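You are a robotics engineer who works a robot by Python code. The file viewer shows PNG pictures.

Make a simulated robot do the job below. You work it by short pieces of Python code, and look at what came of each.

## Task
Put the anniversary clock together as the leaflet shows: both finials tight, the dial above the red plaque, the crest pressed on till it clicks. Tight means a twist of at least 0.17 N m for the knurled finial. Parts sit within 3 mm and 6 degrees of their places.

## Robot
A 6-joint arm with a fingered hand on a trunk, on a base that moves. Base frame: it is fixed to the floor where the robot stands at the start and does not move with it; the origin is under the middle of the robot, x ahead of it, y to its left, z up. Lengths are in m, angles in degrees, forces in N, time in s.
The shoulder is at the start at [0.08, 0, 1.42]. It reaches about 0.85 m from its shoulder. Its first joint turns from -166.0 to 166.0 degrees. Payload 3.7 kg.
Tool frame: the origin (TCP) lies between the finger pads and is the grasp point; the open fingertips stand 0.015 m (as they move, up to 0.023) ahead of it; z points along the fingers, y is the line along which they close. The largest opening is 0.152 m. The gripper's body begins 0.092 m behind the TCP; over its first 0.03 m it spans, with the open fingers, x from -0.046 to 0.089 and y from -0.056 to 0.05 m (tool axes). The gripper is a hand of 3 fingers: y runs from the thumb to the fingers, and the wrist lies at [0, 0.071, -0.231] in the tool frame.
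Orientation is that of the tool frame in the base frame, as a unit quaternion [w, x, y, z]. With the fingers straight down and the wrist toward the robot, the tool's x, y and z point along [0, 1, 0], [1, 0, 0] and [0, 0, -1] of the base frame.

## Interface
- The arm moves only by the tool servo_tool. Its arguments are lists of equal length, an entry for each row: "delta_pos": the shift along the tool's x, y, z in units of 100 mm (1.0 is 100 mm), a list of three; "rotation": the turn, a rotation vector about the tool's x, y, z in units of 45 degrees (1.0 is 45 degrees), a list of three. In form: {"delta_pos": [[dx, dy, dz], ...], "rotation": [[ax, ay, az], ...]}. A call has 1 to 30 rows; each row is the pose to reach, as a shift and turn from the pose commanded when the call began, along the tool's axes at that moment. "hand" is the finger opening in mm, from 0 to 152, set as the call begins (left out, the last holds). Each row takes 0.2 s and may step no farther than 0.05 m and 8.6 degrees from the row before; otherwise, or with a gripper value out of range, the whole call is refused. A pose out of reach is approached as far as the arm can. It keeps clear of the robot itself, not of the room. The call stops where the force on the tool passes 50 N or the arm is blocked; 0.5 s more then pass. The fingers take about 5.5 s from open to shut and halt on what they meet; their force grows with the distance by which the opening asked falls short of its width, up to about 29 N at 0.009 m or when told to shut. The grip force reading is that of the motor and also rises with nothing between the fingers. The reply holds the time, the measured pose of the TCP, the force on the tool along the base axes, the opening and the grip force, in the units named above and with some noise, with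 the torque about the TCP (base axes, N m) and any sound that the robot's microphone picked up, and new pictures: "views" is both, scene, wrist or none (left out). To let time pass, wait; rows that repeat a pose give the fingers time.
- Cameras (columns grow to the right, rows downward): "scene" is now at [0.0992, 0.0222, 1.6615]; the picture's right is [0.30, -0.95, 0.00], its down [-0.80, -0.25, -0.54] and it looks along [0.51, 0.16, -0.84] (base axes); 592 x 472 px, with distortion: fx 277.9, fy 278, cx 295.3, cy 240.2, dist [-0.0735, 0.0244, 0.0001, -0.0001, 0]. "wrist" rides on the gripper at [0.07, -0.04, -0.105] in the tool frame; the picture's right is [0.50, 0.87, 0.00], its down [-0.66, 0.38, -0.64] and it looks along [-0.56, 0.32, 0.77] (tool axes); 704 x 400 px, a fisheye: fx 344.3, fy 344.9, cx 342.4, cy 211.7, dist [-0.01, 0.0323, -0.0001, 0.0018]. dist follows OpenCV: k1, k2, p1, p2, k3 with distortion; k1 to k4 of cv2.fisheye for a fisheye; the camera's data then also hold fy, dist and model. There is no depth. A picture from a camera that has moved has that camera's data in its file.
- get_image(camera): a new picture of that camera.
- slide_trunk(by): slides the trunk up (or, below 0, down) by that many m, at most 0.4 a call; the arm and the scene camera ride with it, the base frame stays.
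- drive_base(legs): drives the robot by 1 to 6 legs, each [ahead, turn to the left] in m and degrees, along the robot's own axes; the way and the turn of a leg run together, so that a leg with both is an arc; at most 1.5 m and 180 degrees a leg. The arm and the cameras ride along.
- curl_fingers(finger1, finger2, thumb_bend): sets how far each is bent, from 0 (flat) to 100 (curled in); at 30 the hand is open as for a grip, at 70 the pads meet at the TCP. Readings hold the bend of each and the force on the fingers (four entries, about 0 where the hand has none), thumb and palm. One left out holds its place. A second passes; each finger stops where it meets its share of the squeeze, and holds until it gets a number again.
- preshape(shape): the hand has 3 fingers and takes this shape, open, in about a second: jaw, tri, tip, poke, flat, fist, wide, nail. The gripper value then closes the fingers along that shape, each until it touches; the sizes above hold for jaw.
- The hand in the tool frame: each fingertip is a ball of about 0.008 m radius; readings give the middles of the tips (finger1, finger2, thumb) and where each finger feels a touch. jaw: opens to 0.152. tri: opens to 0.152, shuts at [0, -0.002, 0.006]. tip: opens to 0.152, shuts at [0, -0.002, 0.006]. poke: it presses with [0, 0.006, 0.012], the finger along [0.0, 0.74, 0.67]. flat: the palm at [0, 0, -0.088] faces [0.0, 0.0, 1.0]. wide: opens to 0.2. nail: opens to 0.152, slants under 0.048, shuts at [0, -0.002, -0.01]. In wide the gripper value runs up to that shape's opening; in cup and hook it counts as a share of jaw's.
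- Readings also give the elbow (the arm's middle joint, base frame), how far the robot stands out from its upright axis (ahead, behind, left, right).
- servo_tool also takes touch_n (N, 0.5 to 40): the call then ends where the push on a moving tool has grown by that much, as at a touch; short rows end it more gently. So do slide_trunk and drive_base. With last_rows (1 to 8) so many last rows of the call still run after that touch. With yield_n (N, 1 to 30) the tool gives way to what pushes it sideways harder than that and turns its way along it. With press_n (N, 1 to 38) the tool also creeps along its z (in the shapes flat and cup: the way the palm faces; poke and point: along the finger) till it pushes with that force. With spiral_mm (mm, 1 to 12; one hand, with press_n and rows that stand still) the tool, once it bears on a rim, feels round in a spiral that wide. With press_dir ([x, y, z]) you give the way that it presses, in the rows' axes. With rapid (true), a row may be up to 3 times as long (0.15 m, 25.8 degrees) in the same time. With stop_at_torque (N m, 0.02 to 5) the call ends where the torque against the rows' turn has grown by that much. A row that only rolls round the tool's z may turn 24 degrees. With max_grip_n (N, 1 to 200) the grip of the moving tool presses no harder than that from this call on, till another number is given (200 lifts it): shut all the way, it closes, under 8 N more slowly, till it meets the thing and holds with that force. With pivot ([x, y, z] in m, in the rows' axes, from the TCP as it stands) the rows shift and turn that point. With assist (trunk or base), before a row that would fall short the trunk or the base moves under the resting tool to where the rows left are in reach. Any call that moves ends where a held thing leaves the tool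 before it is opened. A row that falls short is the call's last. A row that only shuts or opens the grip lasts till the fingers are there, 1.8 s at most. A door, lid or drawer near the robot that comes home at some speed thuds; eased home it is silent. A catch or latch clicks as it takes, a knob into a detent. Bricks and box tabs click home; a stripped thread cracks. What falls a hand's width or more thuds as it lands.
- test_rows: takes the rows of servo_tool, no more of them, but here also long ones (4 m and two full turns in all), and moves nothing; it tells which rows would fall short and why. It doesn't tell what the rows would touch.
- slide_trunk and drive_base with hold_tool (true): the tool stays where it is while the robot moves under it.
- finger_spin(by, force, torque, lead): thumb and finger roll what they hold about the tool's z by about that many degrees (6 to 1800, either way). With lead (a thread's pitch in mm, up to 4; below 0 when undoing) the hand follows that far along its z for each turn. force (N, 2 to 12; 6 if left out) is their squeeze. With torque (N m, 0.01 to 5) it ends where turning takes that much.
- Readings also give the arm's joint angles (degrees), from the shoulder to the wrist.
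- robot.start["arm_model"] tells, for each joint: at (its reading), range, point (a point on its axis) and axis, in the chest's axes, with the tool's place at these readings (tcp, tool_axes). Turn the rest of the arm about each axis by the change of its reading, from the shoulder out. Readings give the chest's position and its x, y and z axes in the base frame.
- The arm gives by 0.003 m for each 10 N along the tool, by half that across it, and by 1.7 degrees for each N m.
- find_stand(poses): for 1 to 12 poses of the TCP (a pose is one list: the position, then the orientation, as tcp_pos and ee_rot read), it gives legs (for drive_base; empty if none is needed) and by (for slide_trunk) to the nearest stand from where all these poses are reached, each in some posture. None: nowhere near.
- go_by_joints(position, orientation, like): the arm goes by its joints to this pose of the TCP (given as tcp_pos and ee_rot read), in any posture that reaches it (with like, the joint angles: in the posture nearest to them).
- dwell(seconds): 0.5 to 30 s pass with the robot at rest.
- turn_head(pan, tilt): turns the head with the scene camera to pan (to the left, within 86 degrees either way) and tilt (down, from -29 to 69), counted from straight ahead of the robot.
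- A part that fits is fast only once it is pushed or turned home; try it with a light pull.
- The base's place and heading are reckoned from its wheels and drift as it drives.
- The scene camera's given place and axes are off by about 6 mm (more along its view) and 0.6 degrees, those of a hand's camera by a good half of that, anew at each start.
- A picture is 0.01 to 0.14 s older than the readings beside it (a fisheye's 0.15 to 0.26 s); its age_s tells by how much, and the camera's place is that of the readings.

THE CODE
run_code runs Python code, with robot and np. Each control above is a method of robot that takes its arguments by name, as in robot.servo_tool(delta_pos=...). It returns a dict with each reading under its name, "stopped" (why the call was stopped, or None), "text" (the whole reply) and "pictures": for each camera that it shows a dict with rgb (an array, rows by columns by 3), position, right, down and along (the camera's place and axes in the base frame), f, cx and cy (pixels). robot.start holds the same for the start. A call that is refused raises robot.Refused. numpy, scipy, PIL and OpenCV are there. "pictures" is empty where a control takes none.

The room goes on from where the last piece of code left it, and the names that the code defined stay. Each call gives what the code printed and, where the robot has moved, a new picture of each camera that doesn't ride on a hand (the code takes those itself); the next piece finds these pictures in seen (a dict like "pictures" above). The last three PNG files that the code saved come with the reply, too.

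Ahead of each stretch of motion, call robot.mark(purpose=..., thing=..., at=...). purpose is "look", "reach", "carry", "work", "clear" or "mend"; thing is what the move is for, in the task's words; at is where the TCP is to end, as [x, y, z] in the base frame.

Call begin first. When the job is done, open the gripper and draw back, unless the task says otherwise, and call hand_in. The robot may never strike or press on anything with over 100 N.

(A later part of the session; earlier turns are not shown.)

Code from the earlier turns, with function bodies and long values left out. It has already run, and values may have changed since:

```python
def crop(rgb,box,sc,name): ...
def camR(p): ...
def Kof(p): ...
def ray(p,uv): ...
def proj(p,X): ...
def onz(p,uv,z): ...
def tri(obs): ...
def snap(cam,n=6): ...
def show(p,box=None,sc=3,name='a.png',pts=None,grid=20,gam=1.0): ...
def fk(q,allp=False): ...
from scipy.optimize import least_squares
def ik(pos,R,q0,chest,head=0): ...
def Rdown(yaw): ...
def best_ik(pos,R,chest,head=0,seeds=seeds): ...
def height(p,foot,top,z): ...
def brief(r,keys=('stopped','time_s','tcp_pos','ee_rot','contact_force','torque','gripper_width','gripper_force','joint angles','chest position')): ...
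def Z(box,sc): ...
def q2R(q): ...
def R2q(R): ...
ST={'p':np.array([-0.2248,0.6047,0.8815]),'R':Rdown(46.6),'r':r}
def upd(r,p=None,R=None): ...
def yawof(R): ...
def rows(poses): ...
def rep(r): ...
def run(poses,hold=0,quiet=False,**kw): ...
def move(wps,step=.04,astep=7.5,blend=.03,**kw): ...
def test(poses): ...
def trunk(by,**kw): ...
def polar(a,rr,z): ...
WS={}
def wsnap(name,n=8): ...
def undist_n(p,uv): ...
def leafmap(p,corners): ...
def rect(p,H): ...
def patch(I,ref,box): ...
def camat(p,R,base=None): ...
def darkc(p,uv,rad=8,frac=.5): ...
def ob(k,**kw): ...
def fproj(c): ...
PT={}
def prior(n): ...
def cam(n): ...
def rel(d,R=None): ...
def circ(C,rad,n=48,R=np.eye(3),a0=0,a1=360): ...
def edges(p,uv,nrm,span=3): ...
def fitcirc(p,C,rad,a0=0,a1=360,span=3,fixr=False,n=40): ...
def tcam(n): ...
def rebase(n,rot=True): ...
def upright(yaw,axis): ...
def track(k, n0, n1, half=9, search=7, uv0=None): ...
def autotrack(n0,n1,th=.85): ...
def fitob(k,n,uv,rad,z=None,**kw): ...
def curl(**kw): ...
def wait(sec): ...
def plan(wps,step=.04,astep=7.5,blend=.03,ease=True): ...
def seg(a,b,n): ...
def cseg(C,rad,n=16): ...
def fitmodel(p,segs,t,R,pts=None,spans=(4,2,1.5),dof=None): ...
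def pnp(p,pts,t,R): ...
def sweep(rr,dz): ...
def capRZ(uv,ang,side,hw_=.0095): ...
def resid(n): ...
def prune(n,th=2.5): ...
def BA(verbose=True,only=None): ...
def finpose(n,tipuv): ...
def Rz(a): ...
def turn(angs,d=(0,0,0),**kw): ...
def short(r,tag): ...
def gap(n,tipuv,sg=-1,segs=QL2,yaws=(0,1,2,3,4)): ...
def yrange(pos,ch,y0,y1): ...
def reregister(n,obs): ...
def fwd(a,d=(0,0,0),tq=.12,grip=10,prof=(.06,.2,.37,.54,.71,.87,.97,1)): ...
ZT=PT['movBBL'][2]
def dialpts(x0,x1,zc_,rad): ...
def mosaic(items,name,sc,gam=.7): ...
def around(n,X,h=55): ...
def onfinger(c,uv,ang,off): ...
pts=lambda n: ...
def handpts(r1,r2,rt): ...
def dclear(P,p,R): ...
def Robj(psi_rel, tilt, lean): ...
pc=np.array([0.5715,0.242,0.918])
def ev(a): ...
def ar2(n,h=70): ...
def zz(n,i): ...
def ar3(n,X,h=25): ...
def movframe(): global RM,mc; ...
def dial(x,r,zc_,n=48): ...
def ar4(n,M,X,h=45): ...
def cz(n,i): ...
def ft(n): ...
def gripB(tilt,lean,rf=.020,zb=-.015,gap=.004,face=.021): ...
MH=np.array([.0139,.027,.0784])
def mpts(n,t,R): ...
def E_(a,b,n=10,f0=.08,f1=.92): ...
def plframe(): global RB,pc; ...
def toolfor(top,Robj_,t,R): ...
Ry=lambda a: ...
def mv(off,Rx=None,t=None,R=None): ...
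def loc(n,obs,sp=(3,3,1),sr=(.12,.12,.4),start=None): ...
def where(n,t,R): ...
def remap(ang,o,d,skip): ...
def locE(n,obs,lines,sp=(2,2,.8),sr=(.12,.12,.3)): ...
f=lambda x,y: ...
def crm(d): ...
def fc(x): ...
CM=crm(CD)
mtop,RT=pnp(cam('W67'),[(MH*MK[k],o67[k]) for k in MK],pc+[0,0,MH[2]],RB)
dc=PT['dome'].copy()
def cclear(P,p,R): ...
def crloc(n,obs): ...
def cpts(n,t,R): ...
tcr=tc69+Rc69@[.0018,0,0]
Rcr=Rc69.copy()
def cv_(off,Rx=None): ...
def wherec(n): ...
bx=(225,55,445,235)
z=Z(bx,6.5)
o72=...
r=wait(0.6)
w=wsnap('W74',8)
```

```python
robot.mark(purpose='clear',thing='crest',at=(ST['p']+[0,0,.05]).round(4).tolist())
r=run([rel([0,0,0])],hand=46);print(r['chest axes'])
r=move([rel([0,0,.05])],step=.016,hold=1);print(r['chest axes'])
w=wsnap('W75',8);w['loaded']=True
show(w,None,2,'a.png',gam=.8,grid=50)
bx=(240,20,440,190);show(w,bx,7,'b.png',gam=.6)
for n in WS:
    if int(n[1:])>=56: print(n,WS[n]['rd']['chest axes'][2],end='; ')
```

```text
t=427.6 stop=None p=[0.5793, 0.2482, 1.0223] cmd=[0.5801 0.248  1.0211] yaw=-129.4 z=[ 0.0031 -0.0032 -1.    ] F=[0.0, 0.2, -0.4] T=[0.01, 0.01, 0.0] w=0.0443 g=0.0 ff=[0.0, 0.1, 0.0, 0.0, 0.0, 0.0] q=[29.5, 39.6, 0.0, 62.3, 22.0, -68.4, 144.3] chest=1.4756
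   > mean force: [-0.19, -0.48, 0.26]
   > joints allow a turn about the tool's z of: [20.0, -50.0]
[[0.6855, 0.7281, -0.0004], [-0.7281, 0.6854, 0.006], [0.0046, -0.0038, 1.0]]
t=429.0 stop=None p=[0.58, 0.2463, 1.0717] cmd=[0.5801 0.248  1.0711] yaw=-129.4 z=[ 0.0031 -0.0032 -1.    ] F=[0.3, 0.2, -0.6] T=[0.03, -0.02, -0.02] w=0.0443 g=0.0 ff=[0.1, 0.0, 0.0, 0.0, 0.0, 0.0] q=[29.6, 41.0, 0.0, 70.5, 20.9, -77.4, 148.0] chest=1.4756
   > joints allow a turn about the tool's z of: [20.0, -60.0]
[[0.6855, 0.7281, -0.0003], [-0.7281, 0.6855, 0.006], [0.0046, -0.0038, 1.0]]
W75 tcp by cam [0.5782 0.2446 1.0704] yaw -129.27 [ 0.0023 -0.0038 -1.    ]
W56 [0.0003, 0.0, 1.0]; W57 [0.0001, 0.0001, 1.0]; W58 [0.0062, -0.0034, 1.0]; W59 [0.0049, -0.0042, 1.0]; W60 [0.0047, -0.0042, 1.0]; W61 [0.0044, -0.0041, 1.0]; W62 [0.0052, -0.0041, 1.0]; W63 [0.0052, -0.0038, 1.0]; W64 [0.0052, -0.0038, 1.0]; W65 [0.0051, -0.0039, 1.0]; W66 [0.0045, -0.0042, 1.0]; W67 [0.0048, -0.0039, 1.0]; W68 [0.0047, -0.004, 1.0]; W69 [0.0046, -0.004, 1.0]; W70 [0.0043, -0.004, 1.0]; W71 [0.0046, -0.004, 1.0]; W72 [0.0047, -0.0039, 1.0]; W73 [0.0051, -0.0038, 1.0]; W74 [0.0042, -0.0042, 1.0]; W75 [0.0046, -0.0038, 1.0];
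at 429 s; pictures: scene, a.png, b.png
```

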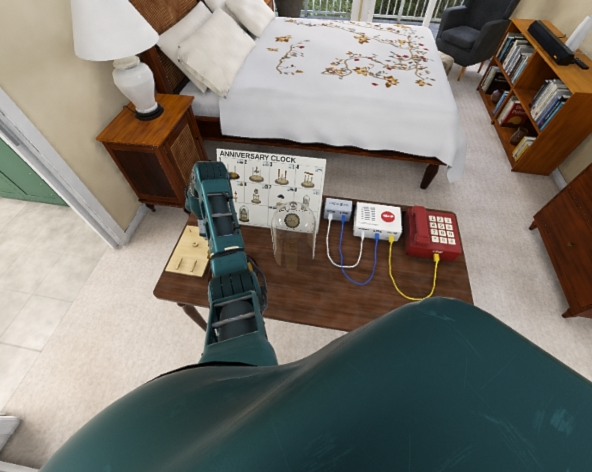

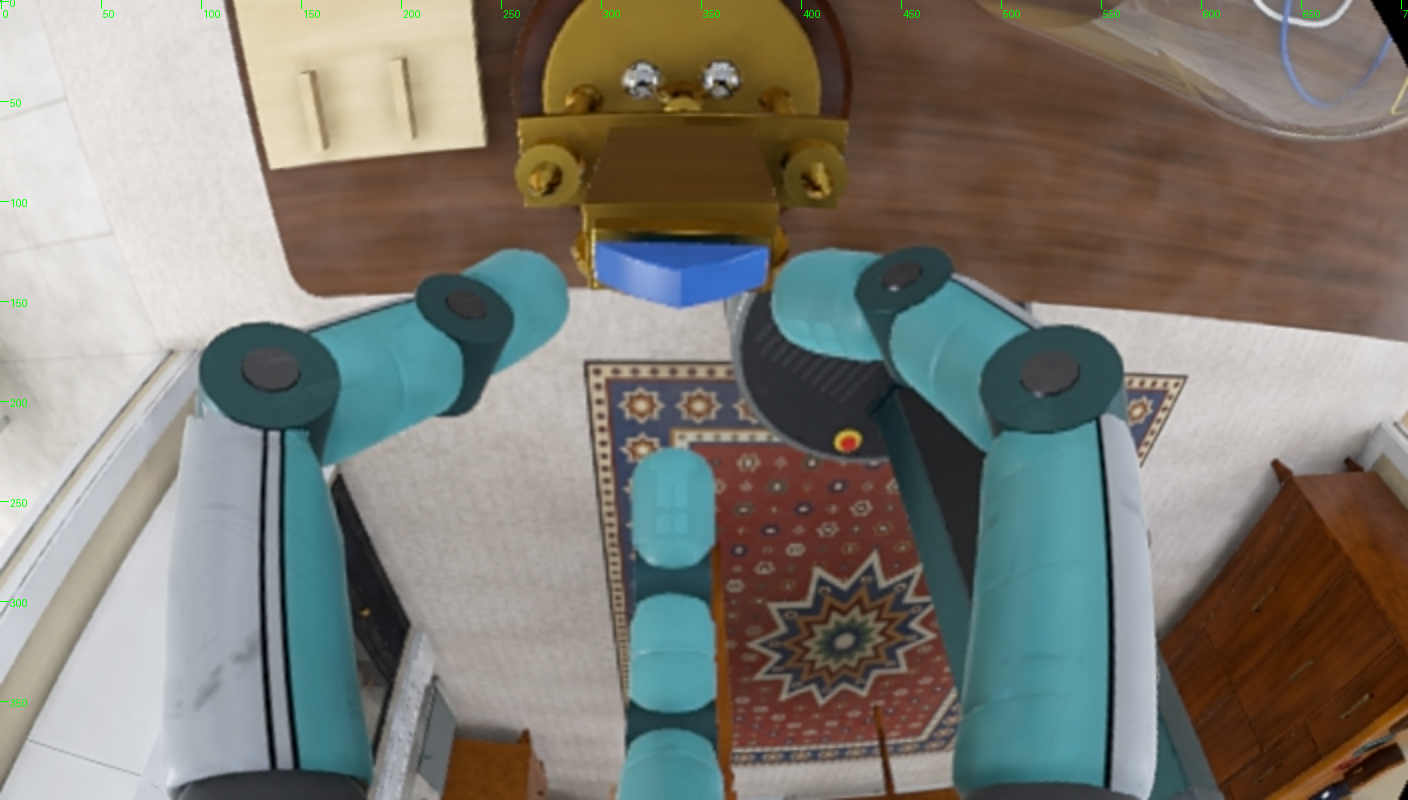

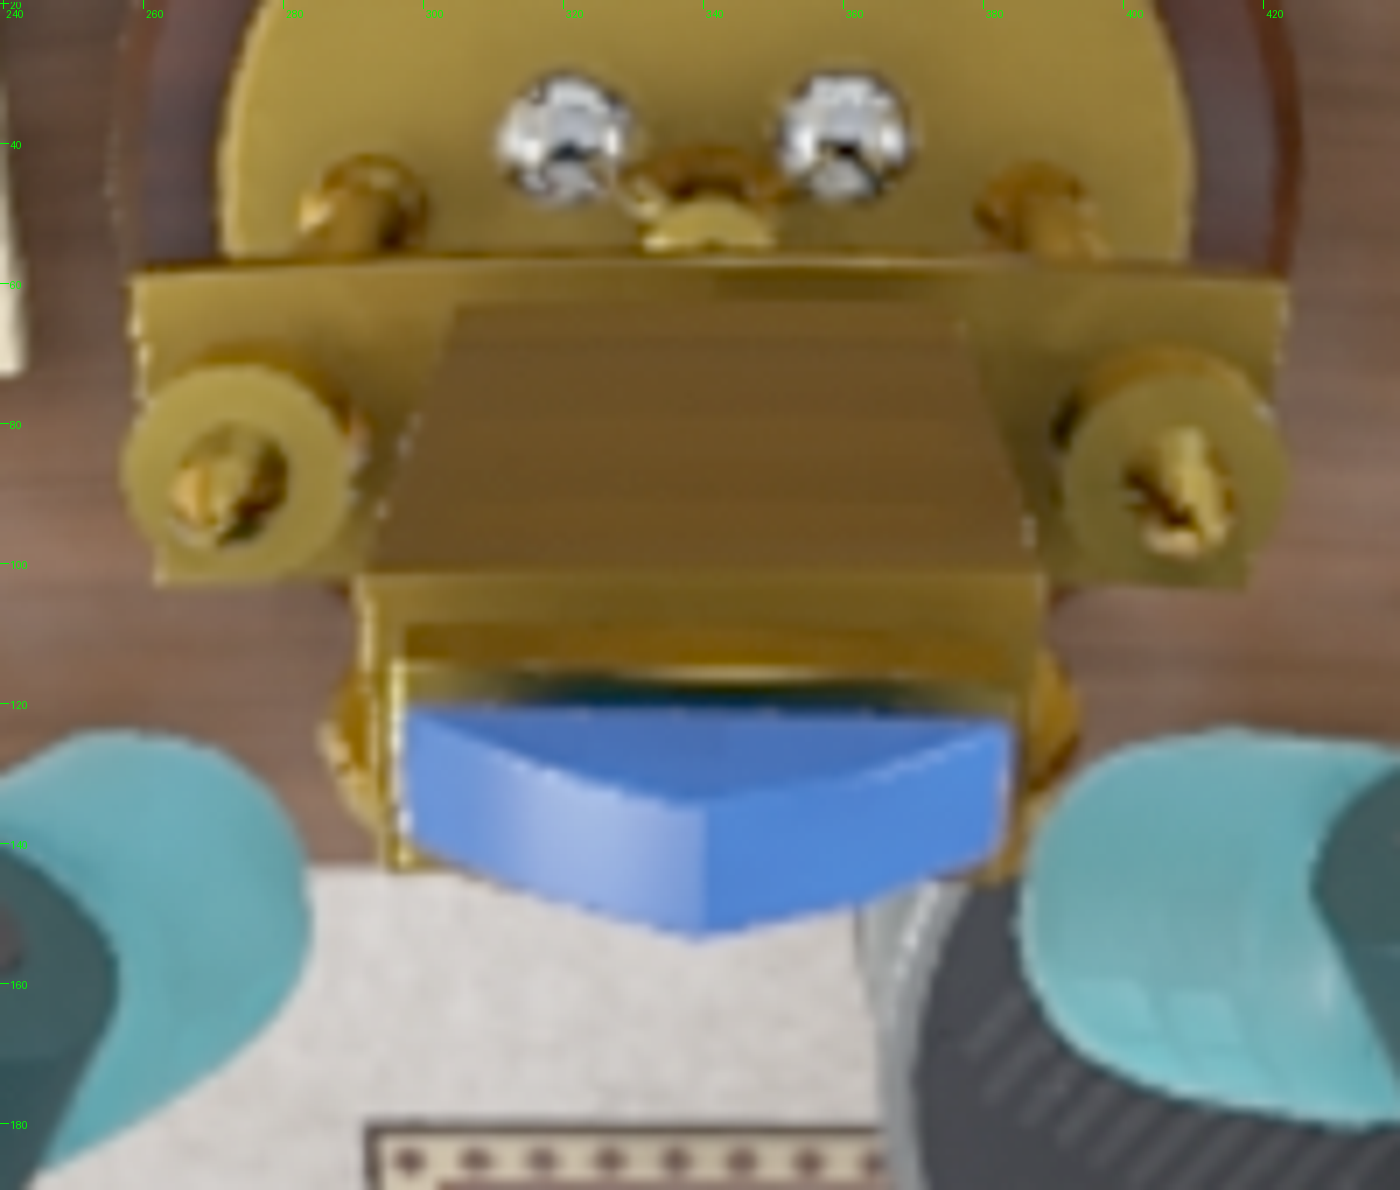

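```python
z=Z(bx,7)
loc('W75',dict(mTBL=z(355,573),mTBR=z(1046,570),qBL=z(127,279),qBR=z(1293,283),qFL=z(154,585),qFR=z(1249,588),mBBL=z(456,308),mBBR=z(958,308)),sp=(3,3,2))
c_=cam('W75');o75=dict(crAB=z(700,803),crAF=z(701,943),crBL1=z(388,660),crBL0=z(401,624))
so=least_squares(lambda x:np.concatenate([proj(c_,PT['mtop']+RT@np.r_[x[:2]*1e-3,0]+Rz(x[2])@RT@CM[k])-uv for k,uv in o75.items()]),np.zeros(3));print('crest offset mm/deg',so.x.round(2),so.fun.round(1))
X=np.r_[dc[:2],1.068]
KB={n:ar4(n,[X],X,32) for n in('W62','W63','W64','W65','W67')}
for n in KB: KB[n]=(KB[n][0],[int(x) for x in KB[n][1]],KB[n][2])
mosaic([KB[n] for n in('W63','W64','W65')],'a.png',8,gam=1.3)
mosaic([KB[n] for n in('W62','W67')],'b.png',8,gam=1.3)
def domepts(c,h=.197,r=.078):
    return [x for z_ in(0,) for x in circ(c+[0,0,z_],r,48)]
def sil(n,c,h,r):
    c_=cam(n);C=c+[0,0,h];d=C-c_['position'];L=np.linalg.norm(d);d/=L;a=np.cross(d,[0,0,1]);a/=np.linalg.norm(a);b=np.cross(a,d);rr=r*np.sqrt(1-r*r/L/L)
    return [C-d*r*r/L+rr*(a*np.cos(t)+b*np.sin(t)) for t in np.linspace(0,6.28,50)]
show(WS['W65'],(400,40,704,380),4,'c.png',pts=[proj(cam('W65'),x) for x in domepts(dc)+sil('W65',dc,.197,.078)[:25]])
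```

```text
loc [ 0.7   1.18 -1.2   0.1   0.08 -0.65] res px [ 0.4 -0.4  0.3 -0.2 -0.3 -0.2 -0.9  0.4  0.3  0.5  0.3  1.  -0.4 -0.4
 -0.  -0.5]
crest offset mm/deg [-0.89  0.2  -2.32] [ 0.3 -0.7 -0.7  0.3  0.3  0.4  0.   0. ]
at 429 s; pictures: a.png, b.png, c.png
```

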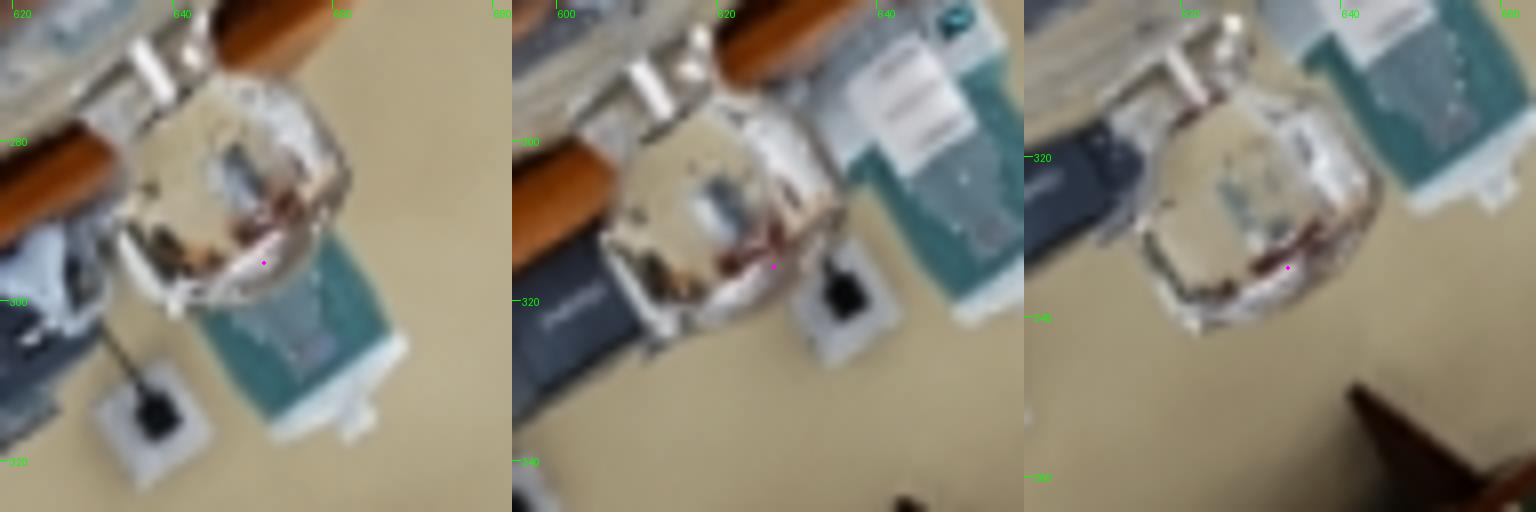

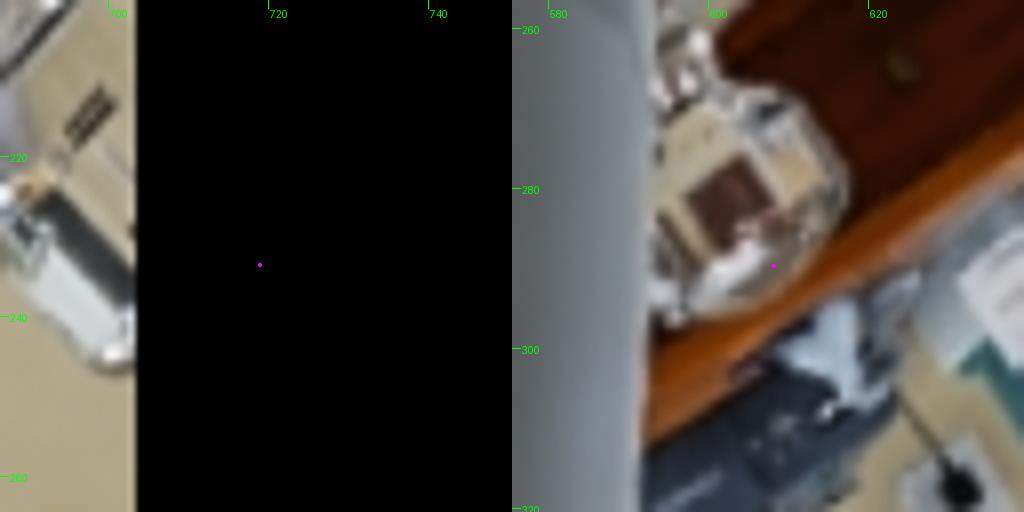

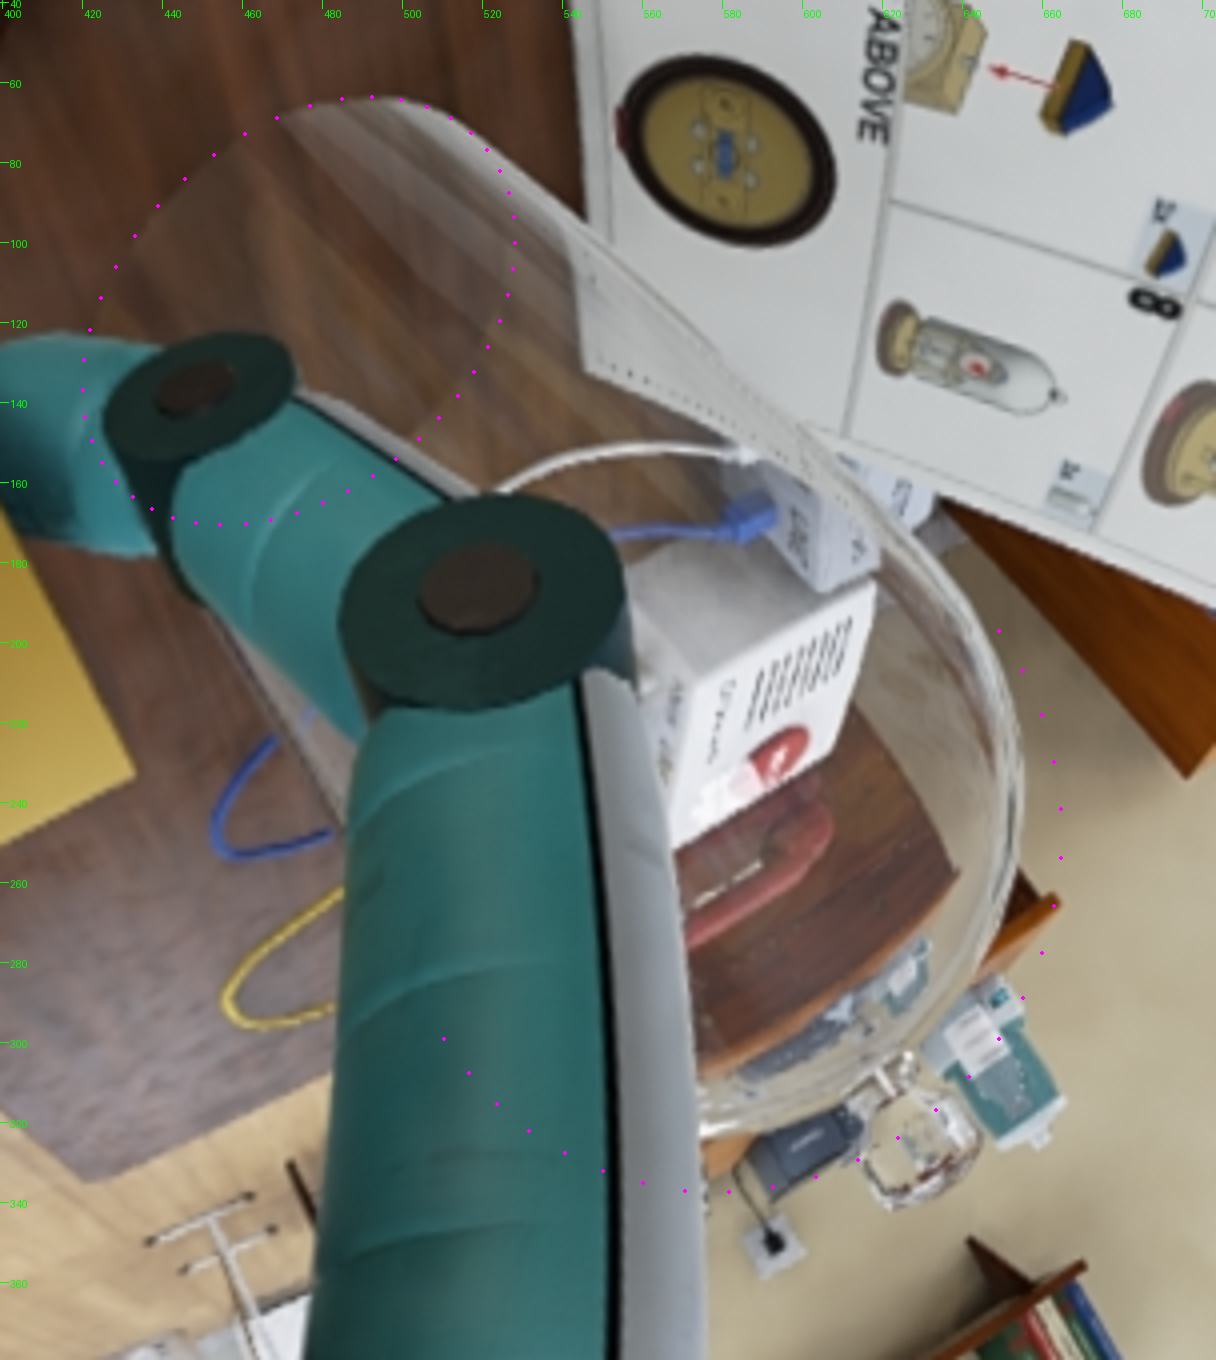

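```python
def prof(n,uv,C):
    c_=cam(n);h=C-c_['position'];h[2]=0;L=np.linalg.norm(h);h/=L;d=ray(c_,uv);d=d[1] if isinstance(d,tuple) else d
    X=c_['position']+d*L/(d@h);return np.round([(X-C)@np.cross([0,0,1],h),X[2]],4)
f=Z(KB['W64'][1],8)
for nm,uv in dict(neckL0=(570,130),neckR0=(706,28),neckL1=(612,168),neckR1=(722,88),headL0=(602,235),headR0=(775,98),headL1=(655,338),headR1=(843,205),top=(785,290)).items(): print(nm,prof('W64',f(uv[0]-512,uv[1]),dc))
print('disc',PT['disc'],'pc',pc,'rods mid',(PT['rodL']+PT['rodR'])/2,'boss',PT['boss'],dc)
C=np.r_[PT['disc'][:2],0]
M=[x for r_,z_ in((.0735,PT['disc'][2]),(.0735,.8075),(.088,.8075),(.097,.797)) for x in circ(C+[0,0,z_],r_,70)]
mosaic([(WS['W68'],(0,0,200,250),[proj(cam('W68'),x) for x in M]),(WS['W22'],(480,0,704,250),[proj(cam('W22'),x) for x in M])],'a.png',4,gam=.55)
CH=np.array(ST['r']['chest position'])
for nm,pos in[('dome',[*dc[:2],1.06]),('domeup',[*dc[:2],1.325]),('domemid',[.63,.135,1.325]),('over',[*pc[:2],1.325]),('mid',[*pc[:2],1.2]),('down',[*pc[:2],1.085])]: print(nm,yrange(pos,CH,-200,-40))
```

```text
neckL0 [-0.0107  1.043 ]
neckR0 [0.0075 1.0429]
neckL1 [-0.009   1.0491]
neckR1 [0.0054 1.0492]
headL0 [-0.0137  1.0545]
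headR0 [0.0095 1.0535]
headL1 [-0.0145  1.0669]
headR1 [0.0095 1.0669]
top [-0.0003  1.0707]
disc [0.5724 0.2462 0.8101] pc [0.573  0.2453 0.9177] rods mid [0.5725 0.246  0.9294] boss [0.7032 0.416  0.8   ] [0.666  0.0197 0.7815]
dome (-170, -130)
domeup (-160, -110)
domemid (-150, -100)
over (-135, -115)
mid (-140, -80)
down (-140, -55)
at 429 s; pictures: a.png
```

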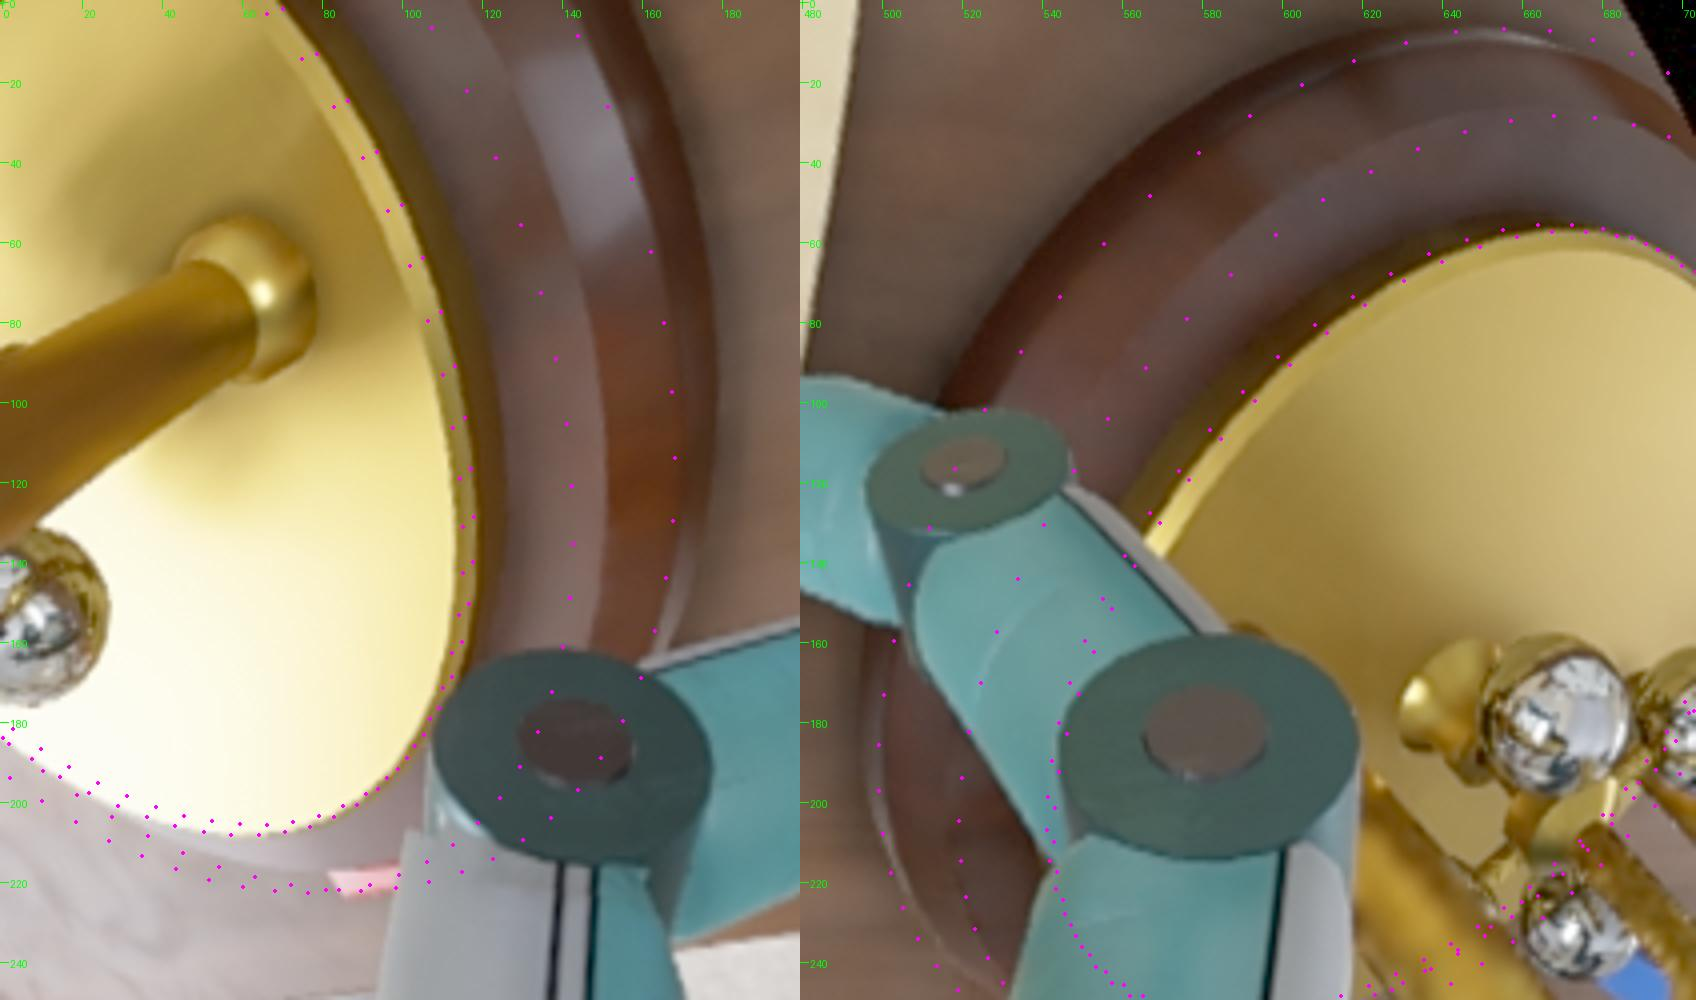

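```python
K=np.r_[dc[:2]+[-.0018,-.0006],1.061]
robot.mark(purpose='reach',thing='glass dome',at=K.round(4).tolist())
rebase('W75');ST['p'][2]+=.001
ps=plan([(np.array([.62,.14,1.108]),Rdown(-135)),(K+[0,0,.036],Rdown(-142))],step=.03,blend=.04)
rr=robot.test_rows(**rows(ps+[(K,Rdown(-142)),(K+[0,0,.26],Rdown(-140)),(np.array([.635,.14,1.321]),Rdown(-132)),(np.r_[pc[:2],1.321],Rdown(-126)),(np.r_[pc[:2],1.2],Rdown(-126)),(np.r_[pc[:2],1.08],Rdown(-126))]));print(rr['text'])
if rr['text'].startswith('every'):
    r=run(ps,hand=44,hold=1)
    w=wsnap('W76',10);w['loaded']=True
    M=[x for r_,z_ in((.012,1.067),(.012,1.054),(.078,ZT)) for x in circ(np.r_[K[:2],z_],r_,24)]
    show(w,None,2,'a.png',gam=.8,grid=50,pts=[proj(cam('W76'),x) for x in M])
    bx=(235,0,435,200);show(w,bx,6,'b.png',gam=.8)
```

```text
every row is in reach
fingertips at the last pose, as now bent (base frame): [[0.586, 0.219, 1.075], [0.541, 0.249, 1.076], [0.59, 0.272, 1.075]]
t=432.1 stop=None p=[0.6666, 0.0226, 1.1] cmd=[0.6666 0.0226 1.1   ] yaw=-141.2 z=[ 0.0062  0.0037 -1.    ] F=[-0.2, -0.3, -0.4] T=[0.0, -0.01, 0.05] w=0.0423 g=0.2 ff=[0.0, 0.0, 0.0, 0.1, 0.0, 0.1] q=[53.5, 55.8, 0.0, 46.3, 28.7, -73.3, 133.1] chest=1.4756
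   > joints allow a turn about the tool's z of: [30.0, -20.0]
W76 tcp by cam [0.6661 0.0211 1.0998] yaw -141.26 [ 0.0063  0.0029 -1.    ]
at 432 s; pictures: scene, a.png, b.png
```

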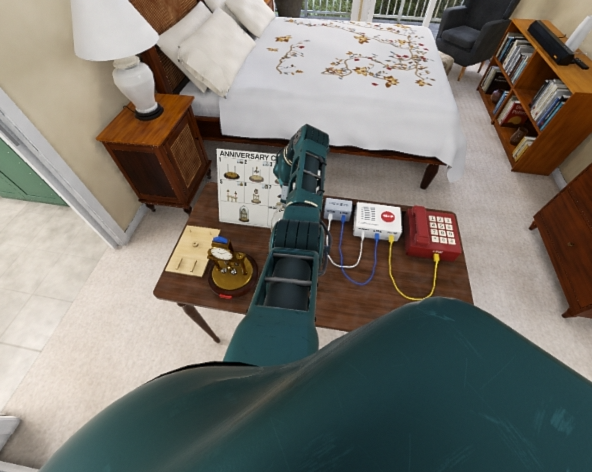

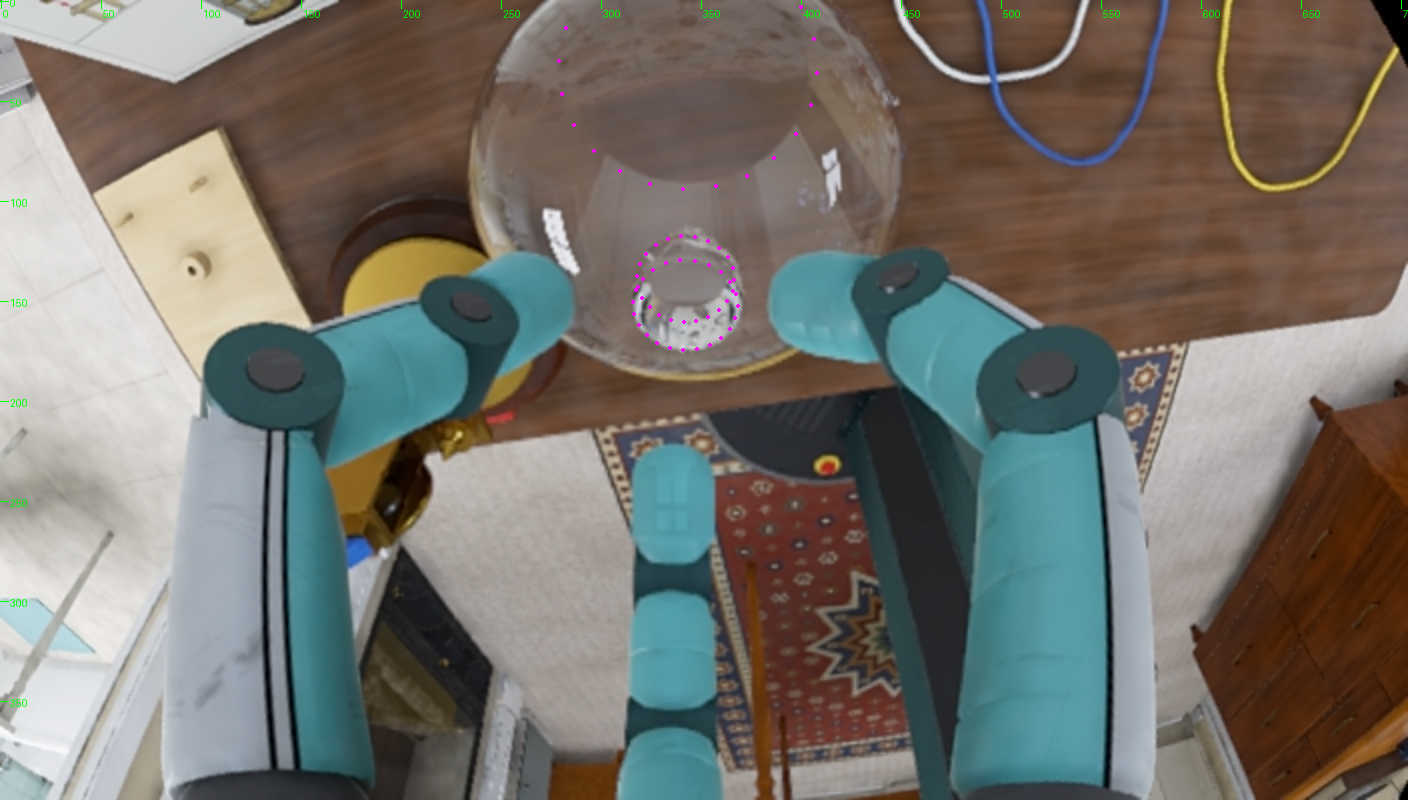

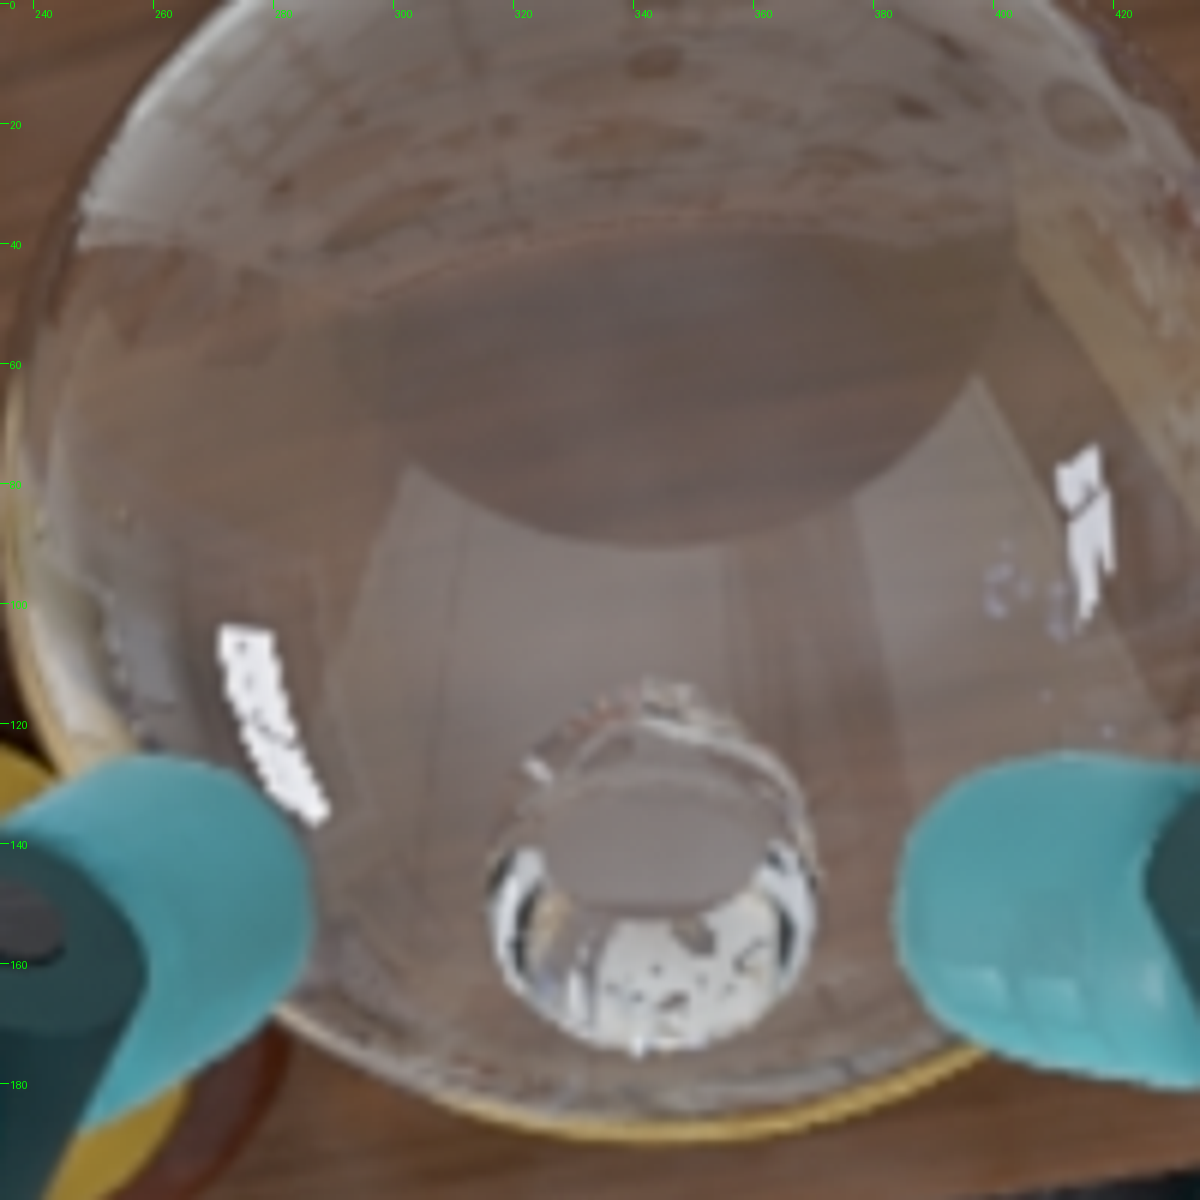

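```python
K=K+Rz(-21)@[.0005,-.0005,0]
rebase('W76')
r=move([(K+[0,0,.024],Rdown(-141.5)),(K+[0,0,.0005],Rdown(-141.5))],step=.006,blend=.004,touch_n=3,hold=1,max_grip_n=18)
w=wsnap('W77',12);w['loaded']=True
M=[x for r_,z_ in((.012,1.067),(.012,1.054),(.075,ZT)) for x in circ(np.r_[K[:2],z_],r_,24)]
bx=(225,20,455,270);show(w,bx,5,'b.png',gam=.8,pts=[proj(cam('W77'),x) for x in M]+[proj(tcam('W77'),np.array([0,0,z_])) for z_ in(-.006,.007)])
```

```text
t=435.2 stop=None p=[0.6646, 0.0178, 1.0613] cmd=[0.6645 0.0184 1.0615] yaw=-141.2 z=[ 0.0009 -0.0027 -1.    ] F=[-0.3, 0.0, 0.1] T=[-0.06, 0.02, -0.01] w=0.0423 g=0.1 ff=[0.1, 0.0, 0.0, 0.1, 0.0, 0.0] q=[53.7, 55.4, 0.0, 38.7, 29.7, -66.7, 128.9] chest=1.4756
   > joints allow a turn about the tool's z of: [30.0, -10.0]
W77 tcp by cam [0.6638 0.0171 1.0605] yaw -141.16 [ 0.0011 -0.0046 -1.    ]
at 435 s; pictures: scene, b.png
```

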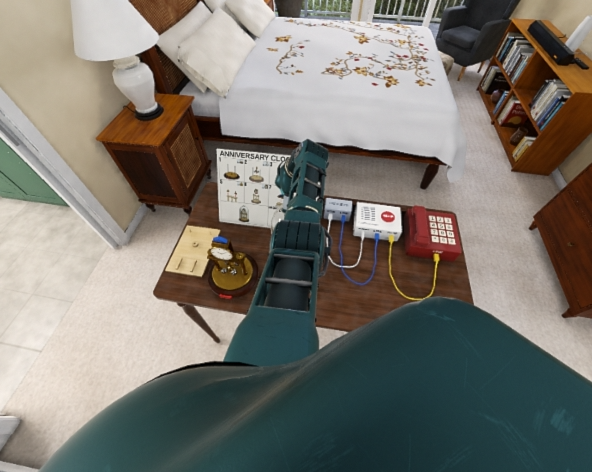

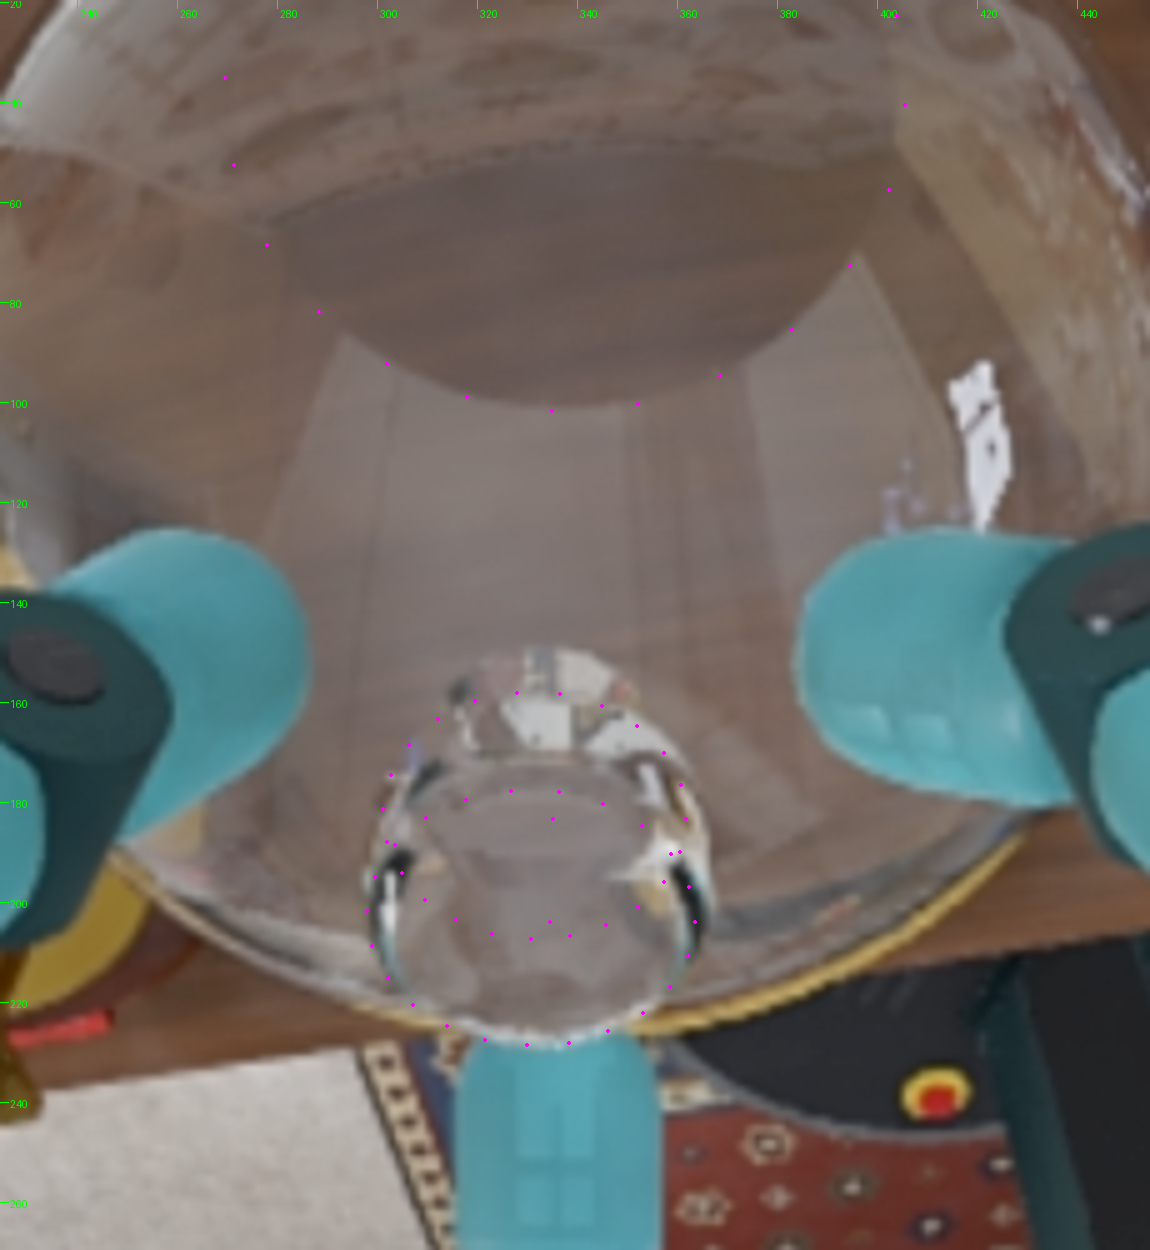

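```python
r=run([rel([0,0,0])],hand=0,max_grip_n=18,hold=2)
print(r['fingertips'])
if min(np.array(r['finger forces'])[[0,1,4]])>6:
    robot.mark(purpose='carry',thing='glass dome',at=[0.5725,0.246,1.082])
    r=move([rel([0,0,.04])],step=.008,hold=2)
    print(r['fingertips'])
w=wsnap('W78',12);w['loaded']=True
p7,R7=prior('W77');MT=[R7.T@(x-p7) for x in M]
show(w,bx,5,'b.png',gam=.8,pts=[proj(tcam('W78'),x) for x in MT])
```

```text
t=437.6 stop=None p=[0.6636, 0.0208, 1.0589] cmd=[0.6645 0.0184 1.0615] yaw=-141.2 z=[-0.0053 -0.0019 -1.    ] F=[0.8, 0.7, -2.9] T=[-0.03, 0.0, 0.01] w=0.021 g=18.5 ff=[15.9, 15.4, 0.0, 0.0, 16.5, 0.1] q=[53.7, 55.0, 0.0, 39.5, 29.6, -67.1, 129.1] chest=1.4755
   > mean force: [0.43, 0.49, 0.01]
   > touch: [[0.0105, 0.0072, 0.004], [-0.0106, 0.0056, 0.0036], [-0.0005, -0.0136, 0.0026]]
   > joints allow a turn about the tool's z of: [30.0, -10.0]
[[0.0152, 0.009, 0.0053], [-0.0151, 0.0089, 0.0053], [0.0, -0.019, 0.0058]]
t=440.7 stop=None p=[0.664, 0.0186, 1.1005] cmd=[0.6645 0.0184 1.1015] yaw=-141.3 z=[-0.0053 -0.0019 -1.    ] F=[0.9, 0.9, -9.1] T=[-0.02, 0.04, 0.01] w=0.0207 g=17.8 ff=[15.1, 14.9, 0.0, 0.0, 17.4, 0.0] q=[53.6, 55.6, 0.0, 47.2, 28.2, -74.5, 133.5] chest=1.4756
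   > mean force: [0.18, 0.24, -8.94]
   > touch: [[0.0104, 0.006, 0.0039], [-0.0108, 0.0063, 0.0037], [-0.0003, -0.014, 0.0046]]
   > joints allow a turn about the tool's z of: [30.0, -20.0]
[[0.015, 0.0087, 0.0054], [-0.0156, 0.0091, 0.0058], [0.0, -0.019, 0.0058]]
W78 tcp by cam [0.6648 0.0175 1.0998] yaw -141.24 [-0.0044 -0.0033 -1.    ]
at 441 s; pictures: scene, b.png
```

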